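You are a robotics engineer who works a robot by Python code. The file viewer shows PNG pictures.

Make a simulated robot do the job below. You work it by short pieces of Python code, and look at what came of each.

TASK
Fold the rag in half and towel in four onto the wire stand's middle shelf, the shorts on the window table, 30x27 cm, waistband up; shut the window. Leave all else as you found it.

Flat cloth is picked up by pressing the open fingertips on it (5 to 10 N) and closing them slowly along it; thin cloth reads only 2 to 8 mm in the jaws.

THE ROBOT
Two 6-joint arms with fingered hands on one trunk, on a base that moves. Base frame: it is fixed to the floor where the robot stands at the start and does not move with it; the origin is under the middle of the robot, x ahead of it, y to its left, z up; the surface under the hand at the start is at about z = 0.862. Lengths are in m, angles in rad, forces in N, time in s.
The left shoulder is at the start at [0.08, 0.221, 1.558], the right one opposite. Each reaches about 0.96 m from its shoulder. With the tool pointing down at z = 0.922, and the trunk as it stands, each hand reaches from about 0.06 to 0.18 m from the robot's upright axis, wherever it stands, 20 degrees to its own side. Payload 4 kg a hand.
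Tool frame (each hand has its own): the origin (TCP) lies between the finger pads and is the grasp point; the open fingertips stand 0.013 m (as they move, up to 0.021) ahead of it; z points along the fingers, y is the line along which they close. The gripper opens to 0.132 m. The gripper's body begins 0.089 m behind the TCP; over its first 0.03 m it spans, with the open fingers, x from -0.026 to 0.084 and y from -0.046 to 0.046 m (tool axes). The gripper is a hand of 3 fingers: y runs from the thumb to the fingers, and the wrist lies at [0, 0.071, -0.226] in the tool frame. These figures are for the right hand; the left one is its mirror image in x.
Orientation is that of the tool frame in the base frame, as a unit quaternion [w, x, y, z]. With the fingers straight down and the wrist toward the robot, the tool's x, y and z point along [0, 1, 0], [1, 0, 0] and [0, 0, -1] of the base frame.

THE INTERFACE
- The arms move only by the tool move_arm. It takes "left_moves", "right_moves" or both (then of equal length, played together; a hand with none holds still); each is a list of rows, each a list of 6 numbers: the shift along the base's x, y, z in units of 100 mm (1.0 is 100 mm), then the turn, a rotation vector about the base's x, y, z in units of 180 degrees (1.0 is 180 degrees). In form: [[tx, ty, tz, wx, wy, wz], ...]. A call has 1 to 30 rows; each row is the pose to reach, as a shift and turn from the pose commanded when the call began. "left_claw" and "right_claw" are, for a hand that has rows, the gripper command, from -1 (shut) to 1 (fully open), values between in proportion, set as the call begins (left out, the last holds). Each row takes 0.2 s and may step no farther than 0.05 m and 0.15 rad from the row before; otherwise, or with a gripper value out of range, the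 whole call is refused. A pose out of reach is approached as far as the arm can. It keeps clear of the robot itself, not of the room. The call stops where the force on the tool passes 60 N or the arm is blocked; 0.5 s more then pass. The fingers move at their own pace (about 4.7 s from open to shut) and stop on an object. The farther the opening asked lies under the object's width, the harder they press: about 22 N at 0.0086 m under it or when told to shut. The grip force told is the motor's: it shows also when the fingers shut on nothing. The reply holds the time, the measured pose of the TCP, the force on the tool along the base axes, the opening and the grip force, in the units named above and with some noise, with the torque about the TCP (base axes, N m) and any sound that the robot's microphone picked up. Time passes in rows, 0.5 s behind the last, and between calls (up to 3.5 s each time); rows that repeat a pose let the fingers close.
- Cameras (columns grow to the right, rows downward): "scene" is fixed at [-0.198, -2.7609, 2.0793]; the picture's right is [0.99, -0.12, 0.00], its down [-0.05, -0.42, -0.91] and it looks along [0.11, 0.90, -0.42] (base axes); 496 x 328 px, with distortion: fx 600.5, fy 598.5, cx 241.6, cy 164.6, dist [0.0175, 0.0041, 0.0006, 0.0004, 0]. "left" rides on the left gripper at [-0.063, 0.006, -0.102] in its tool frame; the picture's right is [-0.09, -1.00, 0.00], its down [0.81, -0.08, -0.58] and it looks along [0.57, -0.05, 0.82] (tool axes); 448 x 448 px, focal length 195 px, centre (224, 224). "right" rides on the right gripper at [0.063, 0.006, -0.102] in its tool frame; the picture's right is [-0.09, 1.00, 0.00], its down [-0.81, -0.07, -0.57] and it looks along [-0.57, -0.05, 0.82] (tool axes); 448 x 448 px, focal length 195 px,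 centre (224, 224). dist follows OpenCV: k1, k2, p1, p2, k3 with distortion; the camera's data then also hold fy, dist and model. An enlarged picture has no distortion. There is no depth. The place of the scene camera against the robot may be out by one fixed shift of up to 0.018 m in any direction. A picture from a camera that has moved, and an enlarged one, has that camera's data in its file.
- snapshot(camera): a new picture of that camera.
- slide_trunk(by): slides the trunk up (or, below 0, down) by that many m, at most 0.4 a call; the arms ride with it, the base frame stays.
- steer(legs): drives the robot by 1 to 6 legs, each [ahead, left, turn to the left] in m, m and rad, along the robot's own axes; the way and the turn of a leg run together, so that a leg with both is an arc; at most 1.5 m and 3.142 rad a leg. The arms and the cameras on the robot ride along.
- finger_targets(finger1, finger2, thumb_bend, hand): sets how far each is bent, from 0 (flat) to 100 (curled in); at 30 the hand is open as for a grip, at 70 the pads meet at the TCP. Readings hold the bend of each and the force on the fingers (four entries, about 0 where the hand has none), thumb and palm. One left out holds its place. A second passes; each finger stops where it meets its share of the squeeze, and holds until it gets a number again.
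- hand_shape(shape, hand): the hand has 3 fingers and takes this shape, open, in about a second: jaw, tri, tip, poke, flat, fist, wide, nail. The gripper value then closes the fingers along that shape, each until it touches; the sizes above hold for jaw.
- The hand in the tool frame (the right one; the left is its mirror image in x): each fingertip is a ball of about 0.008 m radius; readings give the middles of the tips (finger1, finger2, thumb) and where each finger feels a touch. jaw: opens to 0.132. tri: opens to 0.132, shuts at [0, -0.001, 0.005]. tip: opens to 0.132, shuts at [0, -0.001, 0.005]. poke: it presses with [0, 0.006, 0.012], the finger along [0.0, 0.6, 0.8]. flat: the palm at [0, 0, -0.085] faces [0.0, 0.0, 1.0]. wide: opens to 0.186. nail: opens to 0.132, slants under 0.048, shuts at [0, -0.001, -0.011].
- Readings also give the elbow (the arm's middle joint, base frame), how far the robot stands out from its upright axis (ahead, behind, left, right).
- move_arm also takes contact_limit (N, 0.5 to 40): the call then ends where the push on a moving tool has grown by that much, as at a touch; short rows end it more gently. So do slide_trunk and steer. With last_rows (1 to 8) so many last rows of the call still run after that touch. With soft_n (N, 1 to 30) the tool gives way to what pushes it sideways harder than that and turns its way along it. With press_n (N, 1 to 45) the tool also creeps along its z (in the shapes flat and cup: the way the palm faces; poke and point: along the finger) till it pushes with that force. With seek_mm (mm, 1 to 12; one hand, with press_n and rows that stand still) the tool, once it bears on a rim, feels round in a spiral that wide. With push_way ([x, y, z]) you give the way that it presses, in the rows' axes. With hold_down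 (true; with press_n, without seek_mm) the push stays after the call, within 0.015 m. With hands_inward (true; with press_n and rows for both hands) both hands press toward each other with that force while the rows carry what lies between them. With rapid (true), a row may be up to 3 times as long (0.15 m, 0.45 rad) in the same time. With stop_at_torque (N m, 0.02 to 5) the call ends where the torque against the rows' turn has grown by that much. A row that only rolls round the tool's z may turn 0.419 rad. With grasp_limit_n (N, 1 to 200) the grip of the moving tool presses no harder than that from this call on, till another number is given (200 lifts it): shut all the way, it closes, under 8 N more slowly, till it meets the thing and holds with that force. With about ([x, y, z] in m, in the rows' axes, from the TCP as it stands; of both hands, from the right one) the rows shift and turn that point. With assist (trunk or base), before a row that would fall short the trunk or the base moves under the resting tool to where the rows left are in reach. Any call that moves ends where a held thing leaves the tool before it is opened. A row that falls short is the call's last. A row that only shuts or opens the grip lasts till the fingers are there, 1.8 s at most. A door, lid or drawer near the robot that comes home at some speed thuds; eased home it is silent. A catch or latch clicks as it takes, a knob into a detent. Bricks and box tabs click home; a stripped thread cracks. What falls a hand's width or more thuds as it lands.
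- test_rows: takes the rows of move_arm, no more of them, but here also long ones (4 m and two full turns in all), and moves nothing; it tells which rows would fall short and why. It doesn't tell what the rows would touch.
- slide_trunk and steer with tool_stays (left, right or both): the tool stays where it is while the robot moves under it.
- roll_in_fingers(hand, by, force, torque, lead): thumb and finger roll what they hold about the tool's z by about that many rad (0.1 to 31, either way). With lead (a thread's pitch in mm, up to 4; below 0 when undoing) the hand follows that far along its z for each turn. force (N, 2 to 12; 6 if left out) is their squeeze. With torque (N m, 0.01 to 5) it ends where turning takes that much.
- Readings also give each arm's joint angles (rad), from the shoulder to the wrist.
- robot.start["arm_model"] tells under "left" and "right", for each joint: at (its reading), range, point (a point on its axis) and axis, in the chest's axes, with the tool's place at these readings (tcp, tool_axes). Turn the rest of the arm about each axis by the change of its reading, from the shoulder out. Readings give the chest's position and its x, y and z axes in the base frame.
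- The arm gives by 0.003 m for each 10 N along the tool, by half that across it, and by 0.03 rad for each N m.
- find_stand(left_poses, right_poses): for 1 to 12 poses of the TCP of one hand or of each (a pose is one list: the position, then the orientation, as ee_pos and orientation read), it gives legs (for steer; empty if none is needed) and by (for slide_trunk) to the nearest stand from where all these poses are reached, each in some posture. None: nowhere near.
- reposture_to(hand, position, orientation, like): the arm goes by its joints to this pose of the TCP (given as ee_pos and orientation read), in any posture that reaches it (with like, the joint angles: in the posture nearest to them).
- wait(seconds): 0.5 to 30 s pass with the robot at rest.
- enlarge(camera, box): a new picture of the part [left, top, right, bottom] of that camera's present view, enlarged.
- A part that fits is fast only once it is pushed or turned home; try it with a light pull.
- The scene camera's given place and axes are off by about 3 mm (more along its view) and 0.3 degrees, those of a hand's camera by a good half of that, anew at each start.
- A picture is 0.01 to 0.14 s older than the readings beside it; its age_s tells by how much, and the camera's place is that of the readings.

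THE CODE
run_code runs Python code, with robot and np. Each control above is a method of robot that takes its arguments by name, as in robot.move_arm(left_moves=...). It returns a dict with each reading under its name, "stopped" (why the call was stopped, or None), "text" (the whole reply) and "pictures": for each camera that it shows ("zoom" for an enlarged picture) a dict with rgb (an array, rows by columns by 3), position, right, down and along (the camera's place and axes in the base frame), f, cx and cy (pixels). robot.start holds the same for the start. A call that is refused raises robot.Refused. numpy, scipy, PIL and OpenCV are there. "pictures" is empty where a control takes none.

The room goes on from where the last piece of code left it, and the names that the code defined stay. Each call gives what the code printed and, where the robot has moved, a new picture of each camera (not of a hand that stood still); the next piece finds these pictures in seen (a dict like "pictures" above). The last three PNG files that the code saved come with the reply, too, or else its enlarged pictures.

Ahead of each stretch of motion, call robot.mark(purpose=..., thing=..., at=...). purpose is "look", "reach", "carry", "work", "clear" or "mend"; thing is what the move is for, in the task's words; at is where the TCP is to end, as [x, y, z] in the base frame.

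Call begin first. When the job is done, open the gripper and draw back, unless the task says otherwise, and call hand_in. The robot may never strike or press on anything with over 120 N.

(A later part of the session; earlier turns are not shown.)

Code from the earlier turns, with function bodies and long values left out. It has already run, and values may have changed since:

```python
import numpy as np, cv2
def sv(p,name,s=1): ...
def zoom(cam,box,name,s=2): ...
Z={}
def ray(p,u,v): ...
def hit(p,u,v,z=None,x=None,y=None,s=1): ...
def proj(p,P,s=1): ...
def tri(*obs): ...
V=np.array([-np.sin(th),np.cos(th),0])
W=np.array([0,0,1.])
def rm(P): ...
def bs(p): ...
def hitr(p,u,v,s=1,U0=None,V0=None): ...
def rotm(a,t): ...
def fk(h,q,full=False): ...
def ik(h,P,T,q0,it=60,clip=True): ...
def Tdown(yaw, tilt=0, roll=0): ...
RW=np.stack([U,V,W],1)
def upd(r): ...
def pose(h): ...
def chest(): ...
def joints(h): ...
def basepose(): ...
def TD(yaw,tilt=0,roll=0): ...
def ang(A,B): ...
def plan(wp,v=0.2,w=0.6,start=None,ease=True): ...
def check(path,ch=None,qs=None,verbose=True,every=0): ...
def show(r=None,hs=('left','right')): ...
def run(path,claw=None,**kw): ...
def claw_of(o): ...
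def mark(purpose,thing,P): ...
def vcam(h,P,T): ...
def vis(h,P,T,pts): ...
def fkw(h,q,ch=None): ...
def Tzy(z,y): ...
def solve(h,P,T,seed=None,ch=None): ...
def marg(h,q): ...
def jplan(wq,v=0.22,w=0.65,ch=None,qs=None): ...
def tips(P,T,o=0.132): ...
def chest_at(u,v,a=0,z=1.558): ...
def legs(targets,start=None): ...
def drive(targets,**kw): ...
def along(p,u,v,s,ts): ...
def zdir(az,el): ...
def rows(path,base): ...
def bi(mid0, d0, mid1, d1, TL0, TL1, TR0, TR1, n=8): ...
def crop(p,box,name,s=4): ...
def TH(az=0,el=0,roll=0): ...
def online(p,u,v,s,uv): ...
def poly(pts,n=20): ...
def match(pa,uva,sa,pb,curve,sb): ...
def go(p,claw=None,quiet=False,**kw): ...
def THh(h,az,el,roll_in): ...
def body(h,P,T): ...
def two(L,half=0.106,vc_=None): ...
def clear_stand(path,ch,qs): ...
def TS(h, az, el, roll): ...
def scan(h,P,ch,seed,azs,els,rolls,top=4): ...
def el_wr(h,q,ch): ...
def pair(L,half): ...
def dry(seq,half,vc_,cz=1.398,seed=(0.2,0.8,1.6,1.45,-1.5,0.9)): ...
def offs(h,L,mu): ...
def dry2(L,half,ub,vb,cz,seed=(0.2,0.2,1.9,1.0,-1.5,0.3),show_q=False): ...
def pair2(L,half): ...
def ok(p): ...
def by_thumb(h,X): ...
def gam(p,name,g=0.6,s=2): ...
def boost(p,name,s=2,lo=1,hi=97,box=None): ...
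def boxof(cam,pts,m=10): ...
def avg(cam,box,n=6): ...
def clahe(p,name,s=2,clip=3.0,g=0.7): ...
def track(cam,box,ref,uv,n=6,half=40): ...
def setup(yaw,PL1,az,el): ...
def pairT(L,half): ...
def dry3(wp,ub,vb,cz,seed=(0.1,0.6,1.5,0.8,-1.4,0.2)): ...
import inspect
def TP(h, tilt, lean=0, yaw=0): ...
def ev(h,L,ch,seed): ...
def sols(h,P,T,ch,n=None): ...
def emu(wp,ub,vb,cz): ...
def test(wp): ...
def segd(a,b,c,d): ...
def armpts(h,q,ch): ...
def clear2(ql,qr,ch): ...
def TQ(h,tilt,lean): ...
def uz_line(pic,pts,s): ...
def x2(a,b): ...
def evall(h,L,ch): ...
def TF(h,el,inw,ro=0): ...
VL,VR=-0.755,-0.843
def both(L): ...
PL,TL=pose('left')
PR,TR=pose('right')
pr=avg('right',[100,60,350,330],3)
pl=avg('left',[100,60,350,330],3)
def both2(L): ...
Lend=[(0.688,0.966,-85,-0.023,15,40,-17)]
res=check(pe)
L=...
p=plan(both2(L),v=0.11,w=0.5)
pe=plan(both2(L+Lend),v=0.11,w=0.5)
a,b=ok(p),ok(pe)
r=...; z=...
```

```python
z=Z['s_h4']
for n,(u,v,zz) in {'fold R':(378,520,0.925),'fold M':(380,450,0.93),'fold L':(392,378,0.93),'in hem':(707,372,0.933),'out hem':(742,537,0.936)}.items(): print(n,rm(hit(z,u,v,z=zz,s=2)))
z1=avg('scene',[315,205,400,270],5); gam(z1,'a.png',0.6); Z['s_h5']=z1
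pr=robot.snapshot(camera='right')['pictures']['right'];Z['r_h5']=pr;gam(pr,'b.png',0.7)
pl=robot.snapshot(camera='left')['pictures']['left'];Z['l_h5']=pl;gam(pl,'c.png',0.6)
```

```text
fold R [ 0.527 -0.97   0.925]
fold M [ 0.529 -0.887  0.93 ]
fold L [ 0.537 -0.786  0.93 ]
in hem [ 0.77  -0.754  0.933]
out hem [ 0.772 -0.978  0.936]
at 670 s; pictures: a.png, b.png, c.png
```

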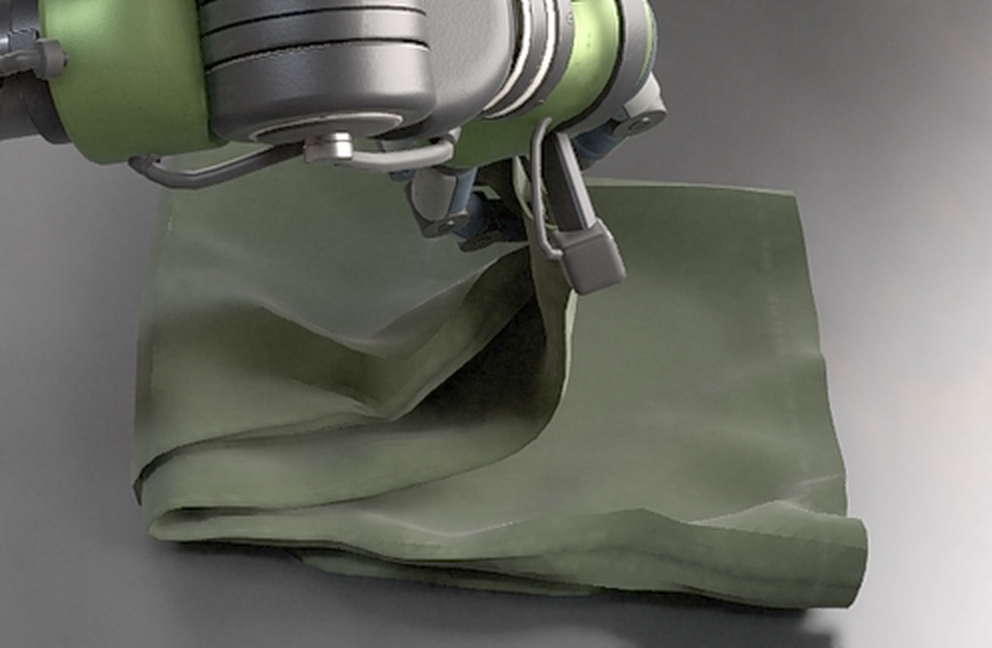

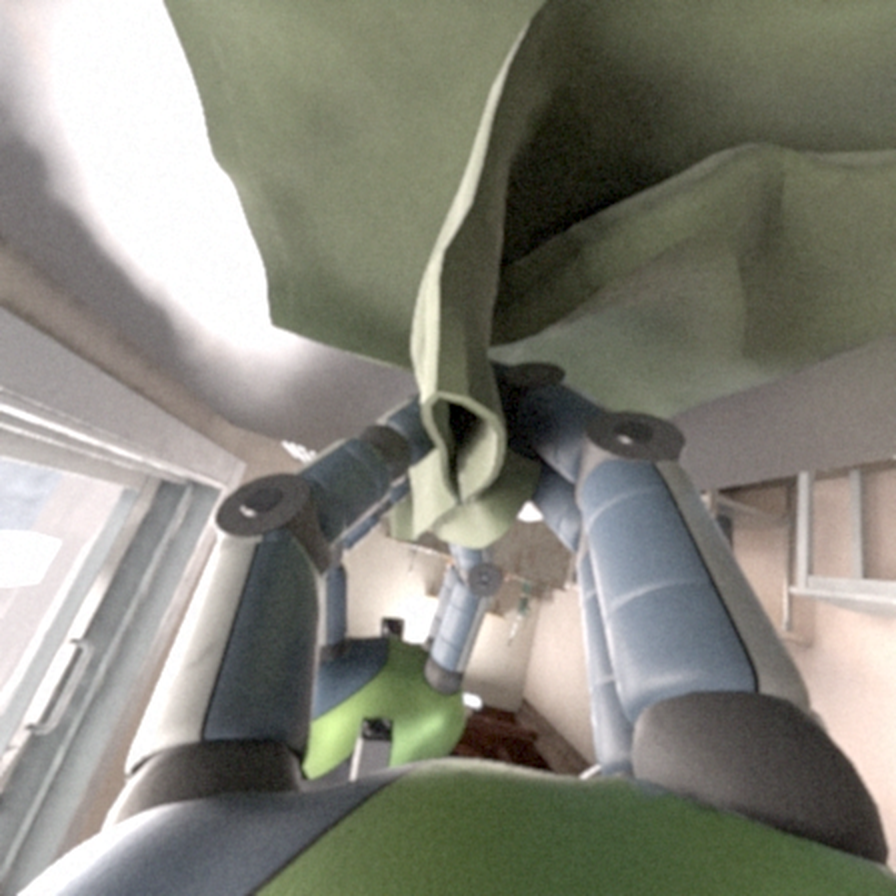

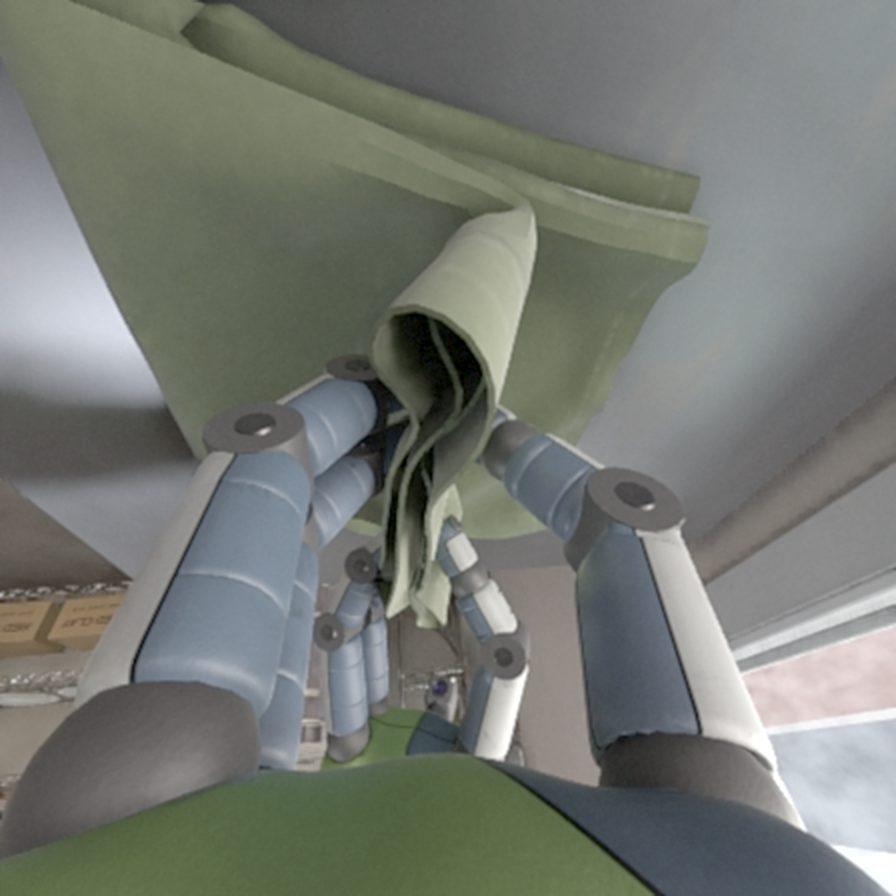

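```python
Lend=[(0.696,0.96,-83,-0.023,16,40,-14)]
p=plan(both2(Lend),v=0.06,w=0.4)
print(ok(p))
r=go(p,contact_limit=8)
z1=avg('scene',[315,205,400,270],4); gam(z1,'a.png',0.6); Z['s_h6']=z1
for n,(u,v,zz) in {'fold R':(135,490,0.925)}.items(): print(n,rm(hit(Z['s_h5'],u,v,z=zz,s=2)))
```

```text
True
left 5 rows worst 0.0000 margin 0.35 jump 0.09 q [-0.374  1.08   0.629 -0.096 -0.854 -2.645] elbow [ 0.28  -0.589  1.157] wrist [ 0.599 -0.716  1.167]
right 5 rows worst 0.0000 margin 0.22 jump 0.08 q [ 0.181  0.923  0.783  0.988 -1.054  2.708] elbow [ 0.27  -0.961  1.104] wrist [ 0.608 -1.024  1.112]
t 672.1 stopped None base [-0.127 -0.677 -0.007] chest z 1.3005
left [ 0.696 -0.778  0.959] z [ 0.116 -0.274 -0.955] y [-0.993 -0.008 -0.119] F [-0.336 -4.097 -0.9  ] open 0.0 grip 21.8 ff [0.0, 0.0, 0.0, 0.1, 0.0, 0.0] q [-0.377  1.054  0.686 -0.106 -0.887 -2.635]
right [ 0.697 -0.865  0.96 ] z [ 0.091  0.644 -0.76 ] y [-0.943 -0.19  -0.273] F [-0.059  2.765  0.   ] open 0.0 grip 21.7 ff [0.0, 0.0, 0.0, 0.0, 0.0, 0.0] q [ 0.182  0.904  0.826  0.983 -1.068  2.724]
fold R [ 0.527 -0.97   0.925]
at 672 s; pictures: scene, right, left, a.png
```

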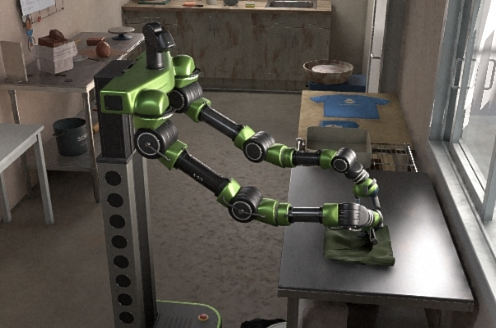

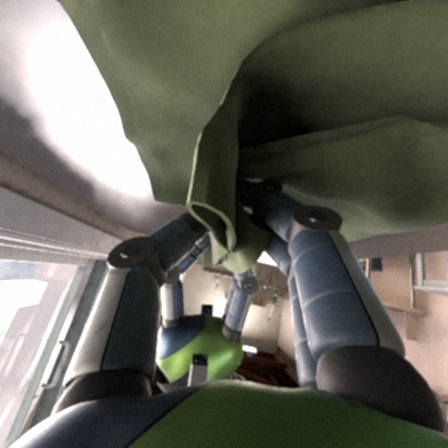

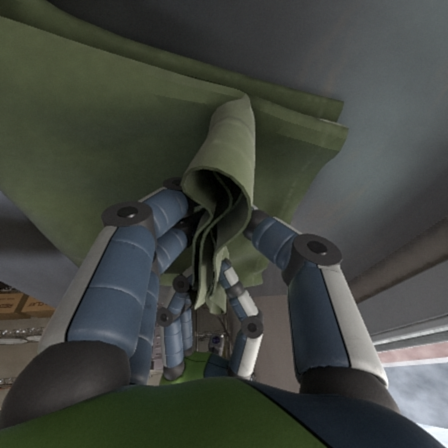

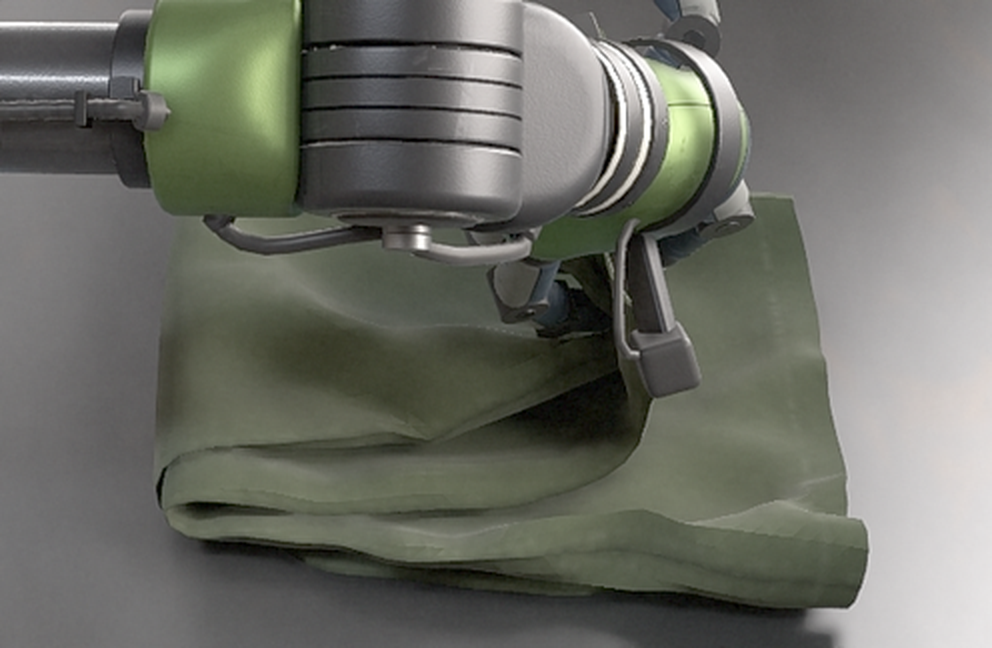

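```python
PL,TL=pose('left');PR,TR=pose('right')
Lr=[(0.706,0.964,-77,-0.023,16,40,-12),(0.722,0.975,-68,-0.023,16,40,-9),(0.734,1.0,-60,-0.023,16,40,-6),(0.728,1.05,-52,-0.023,16,40,-6)]
p=plan(both2(Lr),v=0.05,w=0.3)
p={'left':[(PL,TL)]*2+p['left'],'right':[(PR,TR)]*2+p['right']}
print(ok(p),len(p['left']))
mark('clear','shorts',[0.728,VR-0.023,1.05])
r=go(p,claw={'left':claw_of(0.08),'right':claw_of(0.08)})
z1=avg('scene',[315,205,400,270],4); gam(z1,'a.png',0.6); Z['s_h7']=z1
```

```text
True 16
left 16 rows worst 0.0002 margin 0.37 jump 0.07 q [-0.409  0.848  1.119 -0.342 -0.613 -2.598] elbow [ 0.236 -0.583  1.081] wrist [ 0.539 -0.716  1.178]
right 16 rows worst 0.0002 margin 0.30 jump 0.05 q [ 0.18   0.781  1.131  1.191 -0.836  2.529] elbow [ 0.24  -0.955  1.061] wrist [ 0.569 -1.017  1.139]
t 677.5 stopped None base [-0.127 -0.677 -0.007] chest z 1.3005
left [ 0.728 -0.777  1.05 ] z [ 0.587 -0.273 -0.762] y [-0.791  0.002 -0.611] F [-0.466 -1.041 -1.4  ] open 0.0801 grip 0.0 ff [0.1, 0.0, 0.0, 0.1, 0.0, 0.0] q [-0.412  0.836  1.15  -0.335 -0.635 -2.609]
right [ 0.727 -0.867  1.051] z [ 0.476  0.639 -0.604] y [-0.742 -0.077 -0.666] F [ 1.308 -0.298  0.1  ] open 0.0796 grip 0.1 ff [0.1, 0.1, 0.0, 0.1, 0.0, 0.0] q [ 0.182  0.764  1.175  1.168 -0.841  2.559]
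at 677 s; pictures: scene, right, left, a.png
```

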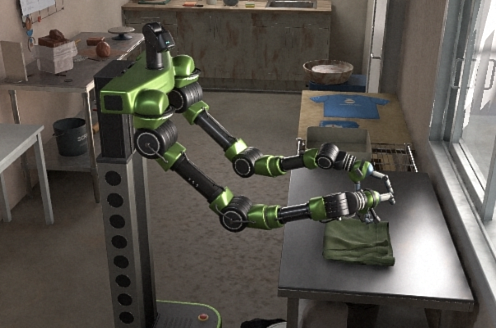

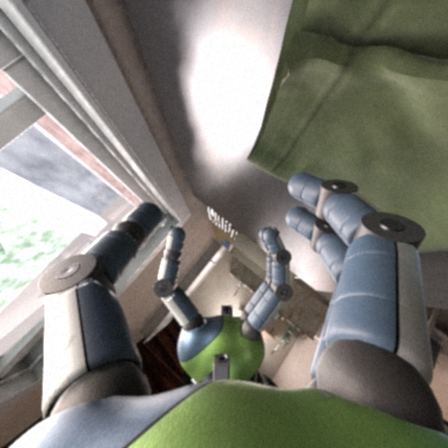

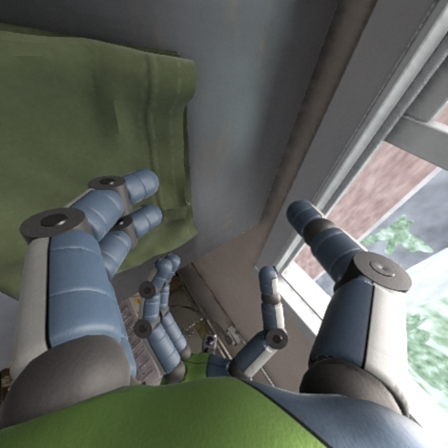

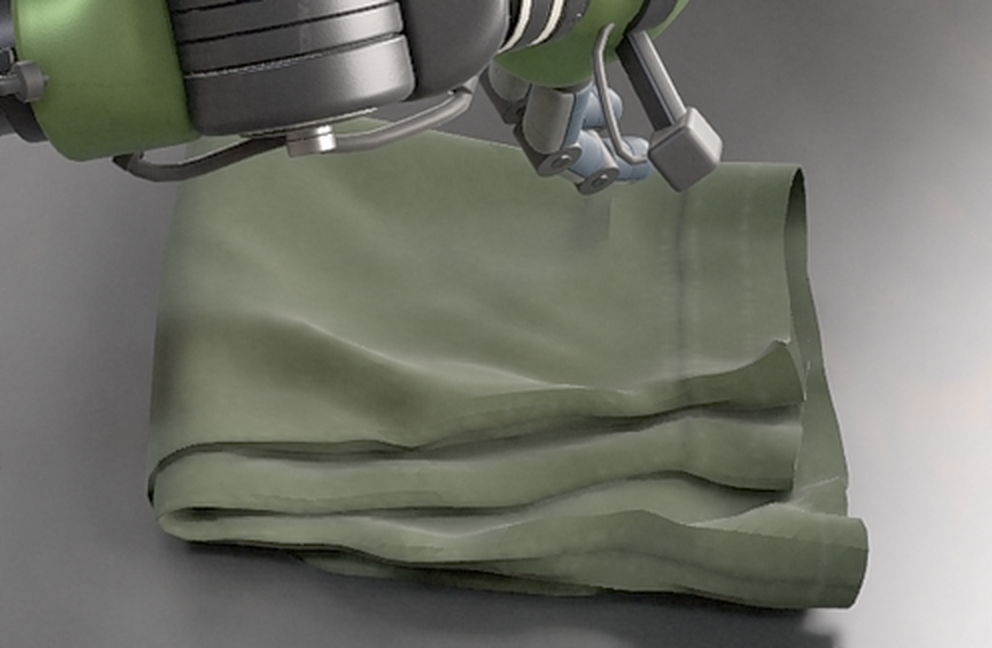

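```python
pl=robot.snapshot(camera='left')['pictures']['left'];Z['l_h7']=pl;gam(pl,'b.png',0.6)
pr=robot.snapshot(camera='right')['pictures']['right'];Z['r_h7']=pr
z=Z['s_h7']
t=tri((pl,388,122,2),(z,802,168,2));print('waist L',rm(t[0]),t[1])
for n,(u,v,zz) in {'L0':(2,52,0.925),'L1':(120,66,0.93),'L2':(230,86,0.93),'L3':(370,110,0.92)}.items(): print(n,rm(hit(pl,u,v,z=zz,s=2)))
for n,(u,v,zz) in {'fold R':(148,480,0.925),'fold M':(152,380,0.93),'fold L':(180,190,0.93),'left top':(370,120,0.945),'R seam':(560,597,0.905),'R hem bot':(845,606,0.91),'R hem':(868,530,0.93)}.items(): print(n,rm(hit(z,u,v,z=zz,s=2)))
zs=avg('scene',[400,0,496,200],5);gam(zs,'a.png',0.9);Z['w_s1']=zs
gam(Z['r_h5'],'c.png',1.0)
```

```text
waist L [ 0.777 -0.732  0.932] [0.0004, 0.0004]
L0 [ 0.665 -0.713  0.925]
L1 [ 0.69  -0.715  0.93 ]
L2 [ 0.719 -0.72   0.93 ]
L3 [ 0.775 -0.73   0.92 ]
fold R [ 0.532 -0.963  0.925]
fold M [ 0.533 -0.906  0.93 ]
fold L [ 0.544 -0.773  0.93 ]
left top [ 0.614 -0.738  0.945]
R seam [ 0.673 -0.988  0.905]
R hem bot [ 0.767 -0.989  0.91 ]
R hem [ 0.775 -0.972  0.93 ]
at 677 s; pictures: b.png, a.png, c.png
```

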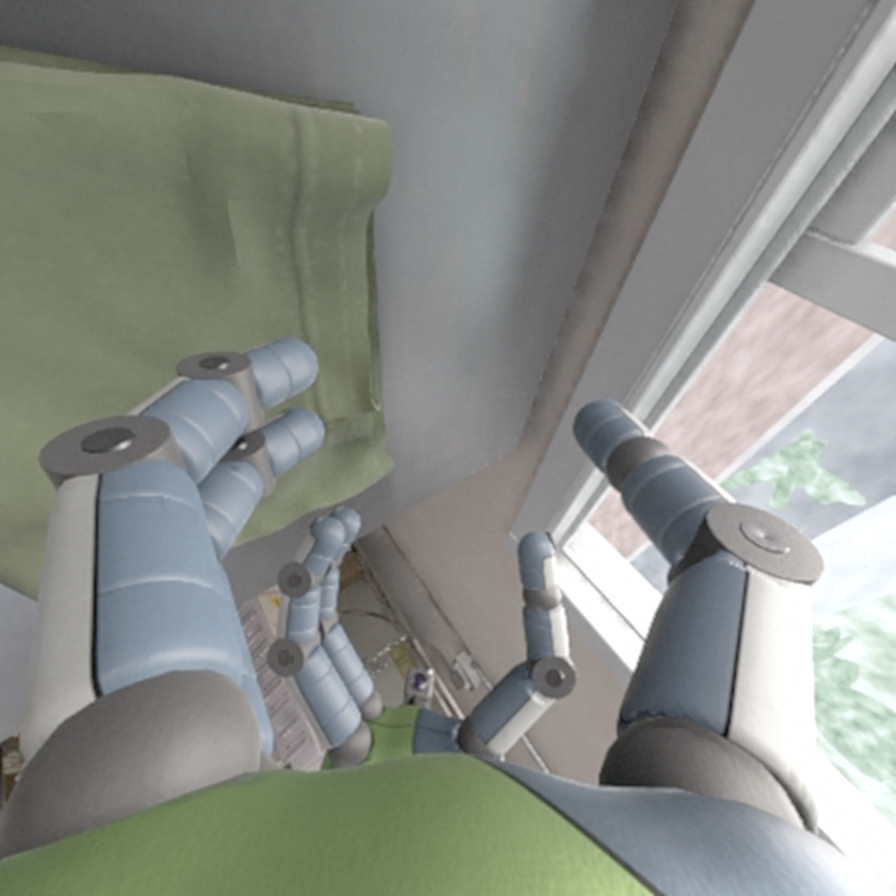

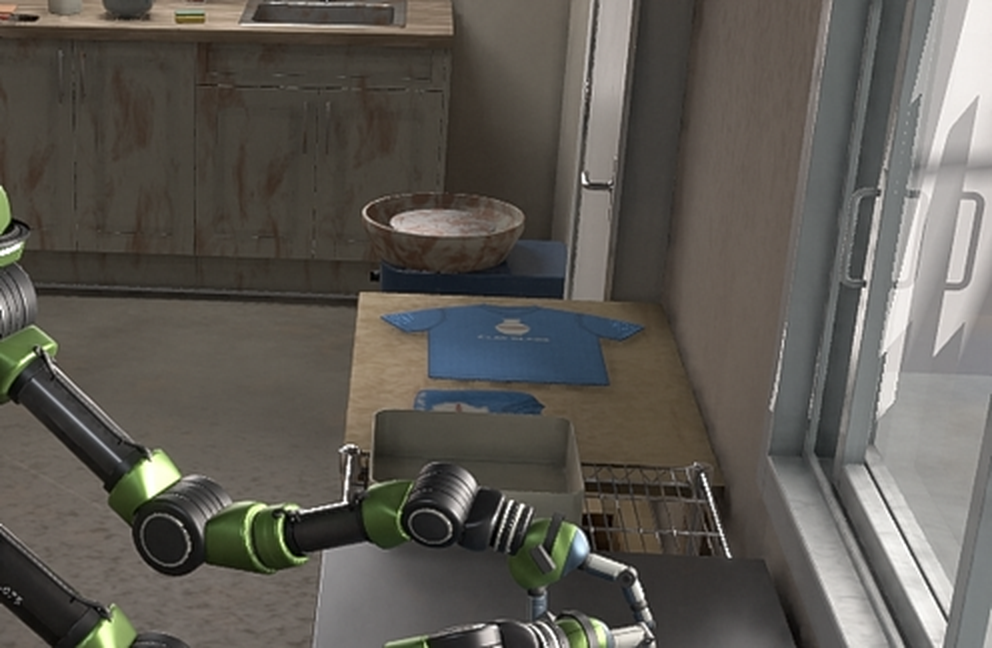

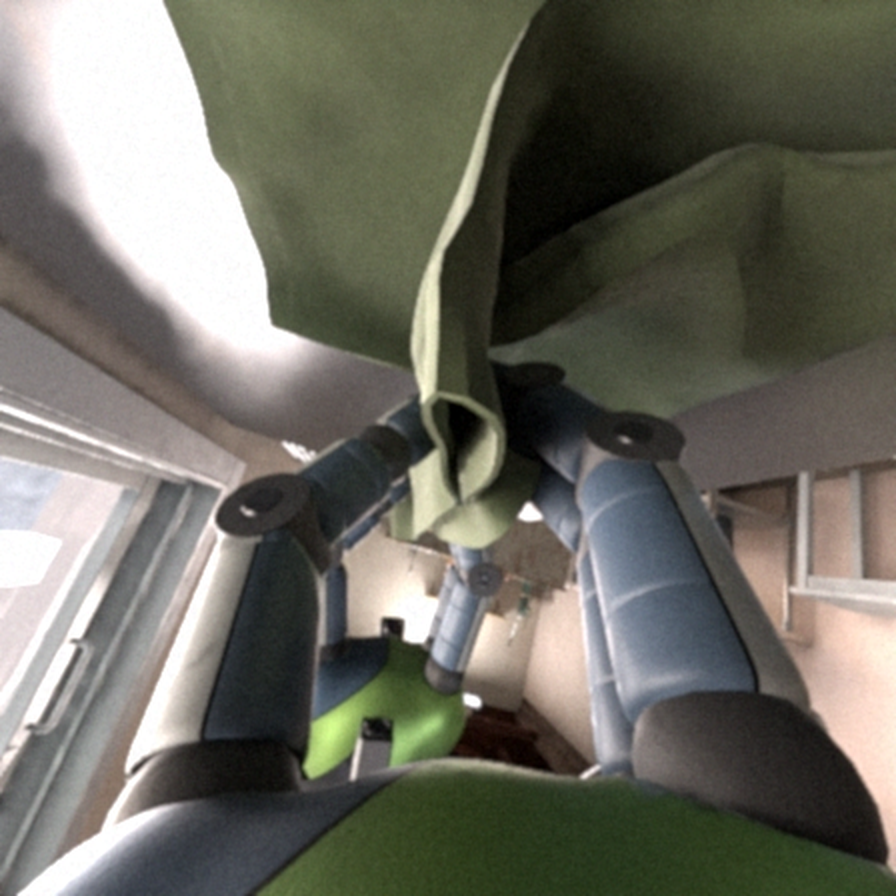

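```python
zs=avg('scene',[455,45,496,100],6);gam(zs,'a.png',0.8);Z['w_s2']=zs
from PIL import Image
im=Image.fromarray(np.clip(Z['r_h5']['rgb'],0,255).astype(np.uint8)).crop((0,280,112,392)).resize((896,896),Image.BICUBIC);im.save('b.png')
gam(Z['w_r5z'],'c.png',0.9)
w=Z['w_s1']
for n,a,b,c in [('bottom',(843,282),(90,648),(305,475)),('top',(853,196),(50,730),(705,470))]:
    t=tri((w,*a,2),(Z['r_h5'],*b,2),(Z['w_r5z'],*c,2));print(n,rm(t[0]),t[1])
    t=tri((w,*a,2),(Z['r_h5'],*b,2));print(n,rm(t[0]),t[1])
    t=tri((w,*a,2),(Z['w_r5z'],*c,2));print(n,rm(t[0]),t[1])
print(rm(np.array(Z['w_r5z']['position'])),rm(np.array(w['position'])))
```

```text
bottom [ 1.054 -0.219  1.301] [0.0062, 0.0034, 0.0058]
bottom [ 1.053 -0.218  1.304] [0.004, 0.004]
bottom [ 1.051 -0.217  1.3  ] [0.0055, 0.0055]
top [ 1.051 -0.218  1.418] [0.0053, 0.0048, 0.0013]
top [ 1.05  -0.219  1.418] [0.005, 0.005]
top [ 1.047 -0.216  1.417] [0.0022, 0.0022]
[ 0.242 -0.021  1.103] [ 0.464 -2.729  2.079]
at 677 s; pictures: a.png, b.png, c.png
```

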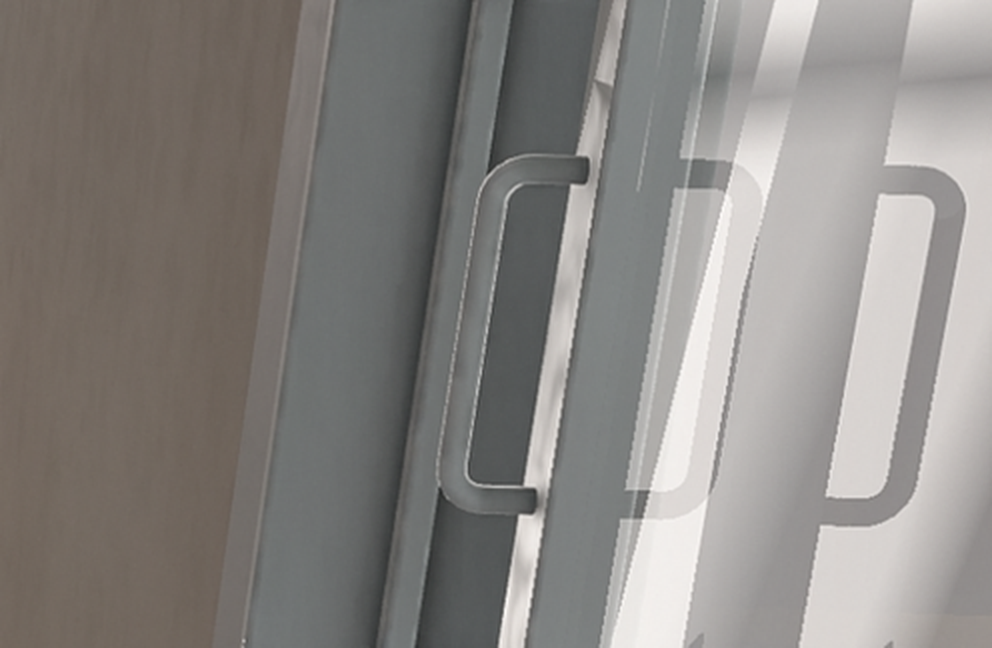

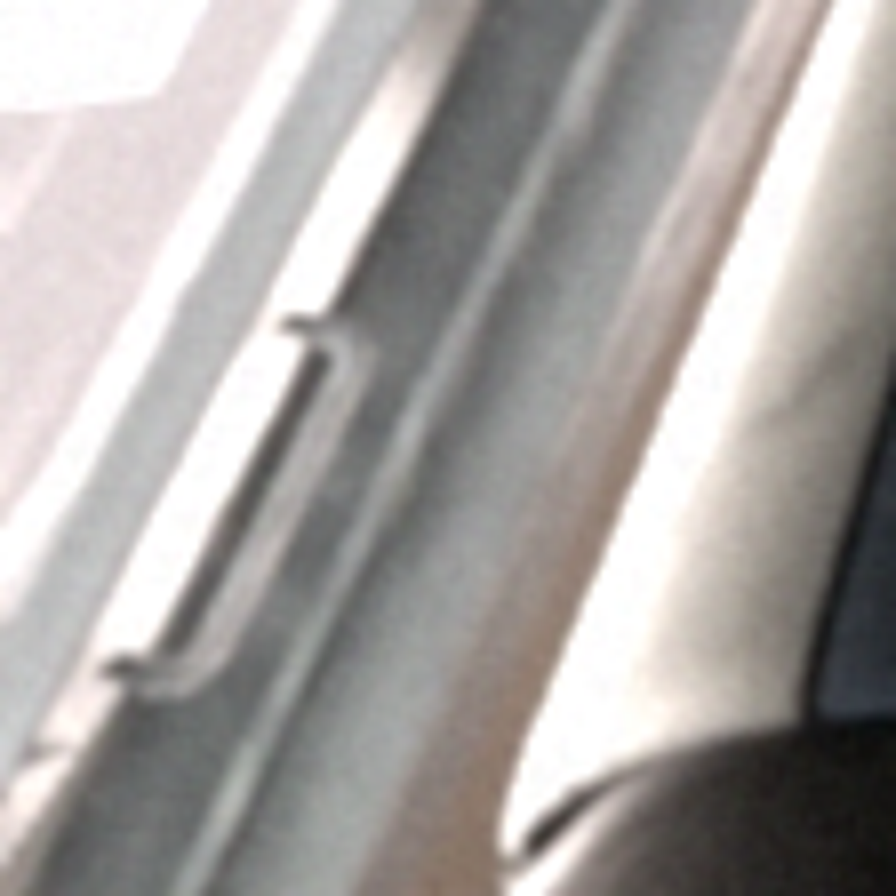

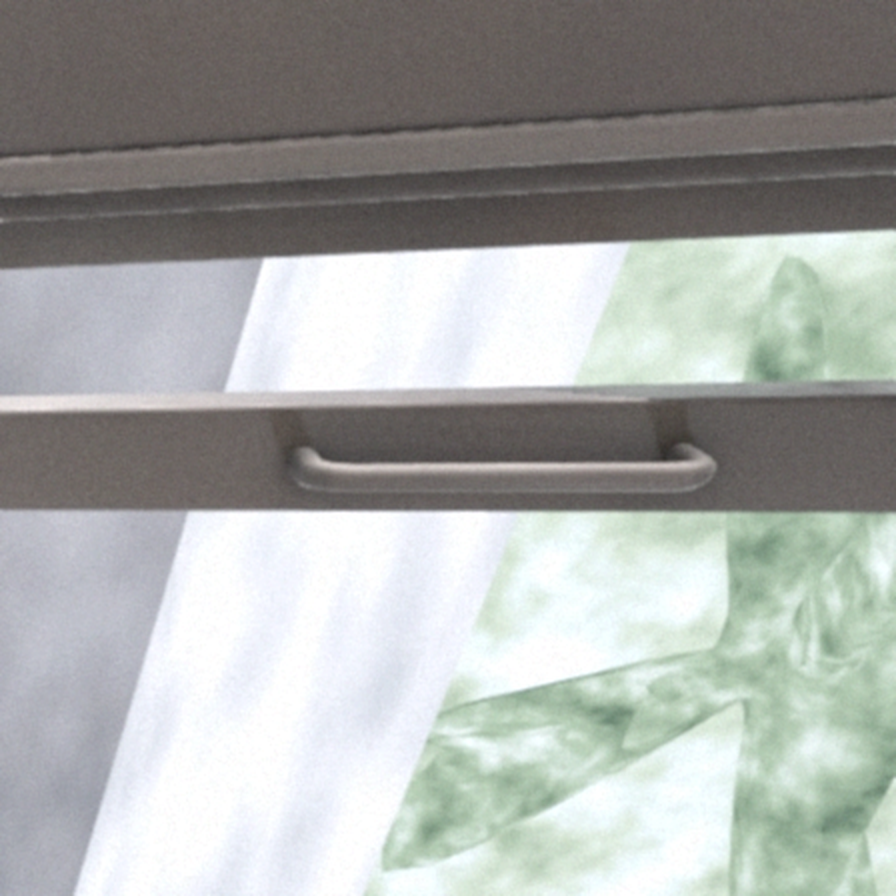

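```python
print(list(Z.keys()))
gam(Z['r_f3'],'a.png',1.2);gam(Z['l_g1'],'b.png',0.9);gam(Z['l_p1'],'c.png',1.0)
```

```text
['rag', 'win', 'win2', 'tub', 'r1', 'r2', 's1', 'w3', 'w4', 'w5', 'fl', 'tub2', 'st', 'bs', 'rr', 'rl', 'rs', 'hs', 'g', 'h', 'h1', 'h2', 'h3', 'h4', 'h5', 'h6', 'k1', 'k2', 'k3', 'm1', 'm2', 'm3', 'n1', 's2', 's3', 's4', 's5', 's6', 'c1', 'c2', 'c3', 'c4', 'c5', 'c6', 'q1', 'q2', 's', 'l', 'r', 'l0', 'r0', 's_t', 'w_l1', 'w_r1', 'w_l2', 'w_r2', 'w_r3', 'w_r4', 'w_l4', 'l1', 'w_r5', 'w_r5z', 't_l0', 't_r0', 't_s0', 'w_r6z', 'w_r6', 'hl', 'hr', 'hr2', 'hl2', 'hr3', 'hr4', 'l2', 'l3', 'r3', 'l4', 'l5', 'l6', 'r6', 'r7', 's7', 'r8', 's8', 's9', 'r9', 'r10', 'r11', 's_l1', 's_l2', 's_l3', 's_l4', 'r_l4', 's_l5', 's_l6', 'r_p1', 's_l7', 'l_p1', 's_f1', 'r_f1', 's_f2', 'r_f2', 's_f3', 'r_f3', 's_f4', 'r_f4', 's_f5', 'r_f5', 'r_f6', 's_f6', 'r_f7', 's_f7', 'l_f7', 's_f8', 'r_f8', 's_g1', 'r_g1', 'l_g1', 's_g2', 'l_g2', 's_h1', 'r_h1', 'l_h1', 's_h2', 'r_h2', 'l_h2', 's_h3', 'r_h3', 'l_h3', 's_h4', 's_h5', 'r_h5', 'l_h5', 's_h6', 's_h7', 'l_h7', 'r_h7', 'w_s1', 'w_s2']
at 677 s; pictures: a.png, b.png, c.png
```

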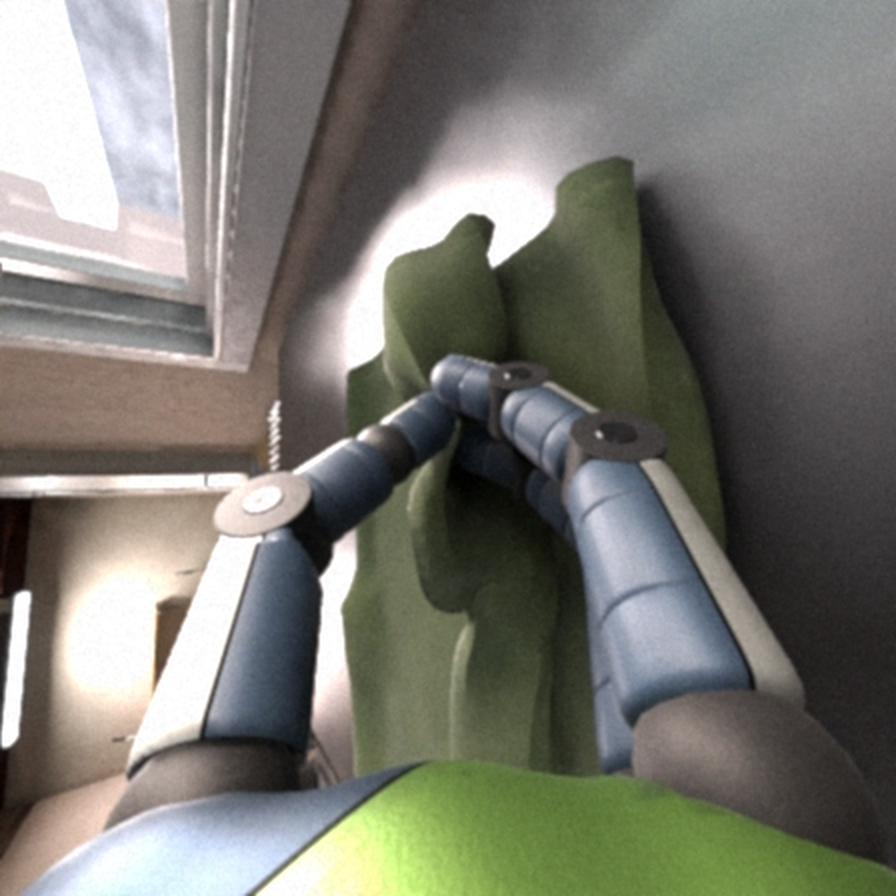

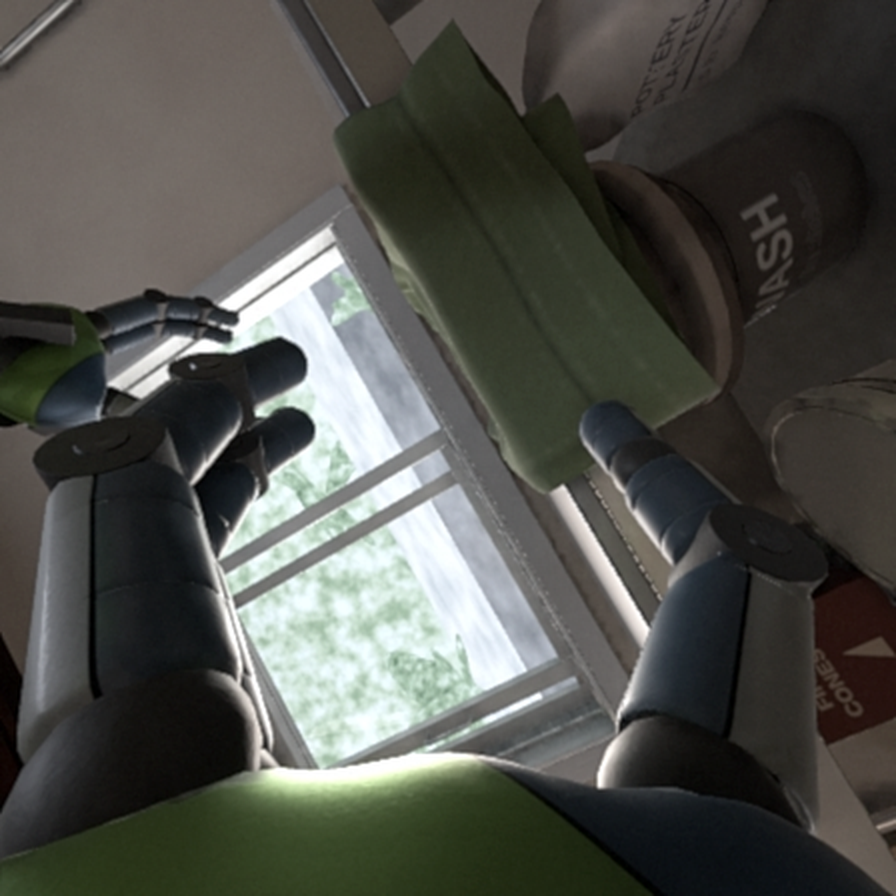

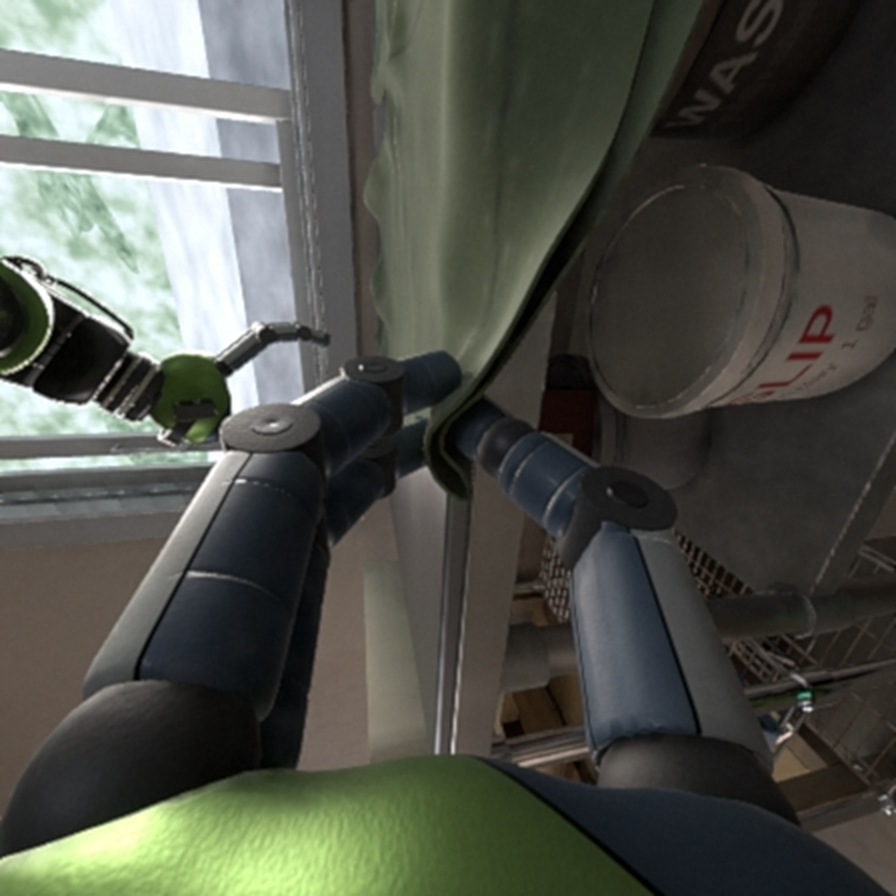

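```python
g=Z['l_g1']
for n,(u,v,U) in {'casing R inner':(352,207,1.03),'jamb R inner edge':(333,228,1.07),'jamb R far':(345,262,1.15),'sash R stile right':(440,432,1.085),'sash R stile left':(447,447,1.085),'fixed stile right':(450,472,1.125),'fixed stile left':(457,485,1.125),'sash L stile right':(558,657,1.085),'sash L stile left':(570,675,1.085),'jamb L':(580,688,1.15),'casing L':(615,722,1.03)}.items(): print(n,hitr(g,u,v,2,U0=U))
for k in ('fl','bs','w_l1','w_r1','w_l2','w_r2','w_l4','w_r4','st','t_l0','t_r0','hl','hr'):
    p_=Z[k]
    try: print(k,rm(np.array(p_['position'])),rm(np.array(p_['along'])),round(p_['f']))
    except Exception as e: print(k,type(p_))
```

```text
Traceback (most recent call last):
  File "code238", line 3, in <module>
    for n,(u,v,U) in {'casing R inner':(352,207,1.03),'jamb R inner edge':(333,228,1.07),'jamb R far':(345,262,1.15),'sash R stile right':(440,432,1.085),'sash R stile left':(447,447,1.085),'fixed stile right':(450,472,1.125),'fixed stile left':(457,485,1.125),'sash L stile right':(558,657,1.085),'sash L stile left':(570,675,1.085),'jamb L':(580,688,1.15),'casing L':(615,722,1.03)}.items(): print(n,hitr(g,u,v,2,U0=U))
                                                                                                                                                                                                                                                                                                                                                                                                                  ~~~~^^^^^^^^^^^^^^
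  File "code6", line 6, in hitr
    o,d=ray(p,(u+.5)/s-.5,(v+.5)/s-.5);o=rm(o);d=rm(d)
                                         ~~^^^
  File "code5", line 7, in rm
    def rm(P): P=np.array(P); return np.stack([P@U,P@V,P@W],-1)
                                               ~^~
ValueError: matmul: Input operand 1 does not have enough dimensions (has 0, gufunc core with signature (n?,k),(k,m?)->(n?,m?) requires 1)
at 677 s; pictures: none, as the robot has not moved
```

```python
U=RW[:,0].copy();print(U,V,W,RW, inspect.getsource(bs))
print(pose('left')[0],basepose())
for n,(u,v,u0) in {'casing R inner':(352,207,1.03),'jamb R inner edge':(333,228,1.07),'jamb R far':(345,262,1.15),'sash R stile right':(440,432,1.085),'sash R stile left':(447,447,1.085),'fixed stile right':(450,472,1.125),'fixed stile left':(457,485,1.125),'sash L stile right':(558,657,1.085),'sash L stile left':(570,675,1.085),'jamb L':(580,688,1.15),'casing L':(615,722,1.03)}.items(): print(n,hitr(g,u,v,2,U0=u0))
for k in ('fl','bs','w_l1','w_r1','w_l2','w_r2','w_l4','w_r4','st','t_l0','t_r0','hl','hr'):
    p_=Z[k]
    try: print(k,rm(np.array(p_['position'])),rm(np.array(p_['along'])),round(p_['f']))
    except Exception as e: print(k,type(p_))
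```

```text
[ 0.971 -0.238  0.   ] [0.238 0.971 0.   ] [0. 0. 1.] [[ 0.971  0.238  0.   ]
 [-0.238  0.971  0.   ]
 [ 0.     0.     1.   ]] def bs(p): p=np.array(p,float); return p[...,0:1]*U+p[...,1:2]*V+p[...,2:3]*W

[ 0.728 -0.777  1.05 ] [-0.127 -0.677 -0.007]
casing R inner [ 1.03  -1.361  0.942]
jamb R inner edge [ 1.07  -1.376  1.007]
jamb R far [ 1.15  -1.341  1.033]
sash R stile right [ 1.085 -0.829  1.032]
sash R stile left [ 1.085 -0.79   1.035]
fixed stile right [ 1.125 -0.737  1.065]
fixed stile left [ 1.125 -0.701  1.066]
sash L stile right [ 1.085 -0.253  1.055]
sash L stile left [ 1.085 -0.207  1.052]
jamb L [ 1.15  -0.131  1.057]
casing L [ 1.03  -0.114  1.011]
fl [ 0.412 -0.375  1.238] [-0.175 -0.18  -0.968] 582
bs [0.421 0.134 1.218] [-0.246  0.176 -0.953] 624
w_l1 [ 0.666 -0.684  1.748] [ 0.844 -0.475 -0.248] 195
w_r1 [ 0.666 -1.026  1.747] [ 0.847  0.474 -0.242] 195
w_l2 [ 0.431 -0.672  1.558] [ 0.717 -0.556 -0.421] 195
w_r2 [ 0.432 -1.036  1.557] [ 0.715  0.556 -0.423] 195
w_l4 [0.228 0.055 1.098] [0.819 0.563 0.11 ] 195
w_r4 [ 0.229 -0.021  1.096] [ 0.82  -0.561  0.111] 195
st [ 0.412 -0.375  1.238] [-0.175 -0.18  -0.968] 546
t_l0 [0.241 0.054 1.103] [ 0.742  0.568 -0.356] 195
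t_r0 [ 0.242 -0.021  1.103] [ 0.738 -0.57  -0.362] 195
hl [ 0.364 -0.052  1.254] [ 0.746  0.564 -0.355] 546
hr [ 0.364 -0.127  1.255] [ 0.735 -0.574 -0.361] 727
at 677 s; pictures: none, as the robot has not moved
```

```python
import cv2
def ortho(p,z0,u0,u1,v0,v1,res=0.0015,g_=0.55):
    us=np.arange(u1,u0,-res);vs=np.arange(v1,v0,-res)
    UU,VV=np.meshgrid(us,vs,indexing='ij');Pp=np.stack([UU,VV,np.full_like(UU,z0)],-1).reshape(-1,3)
    Pb=bs(Pp);uv=proj(p,Pb).reshape(len(us),len(vs),2).astype(np.float32)
    front=((Pb-np.array(p['position']))@np.array(p['along'])>0).reshape(len(us),len(vs))
    uv[~front]=-10
    im=cv2.remap(np.clip(p['rgb'],0,255).astype(np.float32),uv[...,0],uv[...,1],cv2.INTER_LINEAR)
    im=((im/255)**g_*255).astype(np.uint8).copy()
    return im,us,vs
def grid(im,us,vs,step=0.1):
    for x in np.arange(np.ceil(us.min()/step)*step,us.max(),step):
        i=int(np.argmin(abs(us-x)));im[i,::4]=(255,255,0);cv2.putText(im,'%.2f'%x,(2,i-2),0,0.45,(255,255,0),1)
    for x in np.arange(np.ceil(vs.min()/step)*step,vs.max(),step):
        j=int(np.argmin(abs(vs-x)));im[::4,j]=(0,255,255);cv2.putText(im,'%.2f'%x,(j+2,14),0,0.45,(0,255,255),1)
    return im
gam(Z['fl'],'a.png',0.55)
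im,us,vs=ortho(Z['fl'],0.0,-0.3,0.7,-1.2,0.2);Image.fromarray(grid(im,us,vs)).save('b.png')
gam(Z['bs'],'c.png',0.55)
```

```text
at 677 s; pictures: a.png, b.png, c.png
```

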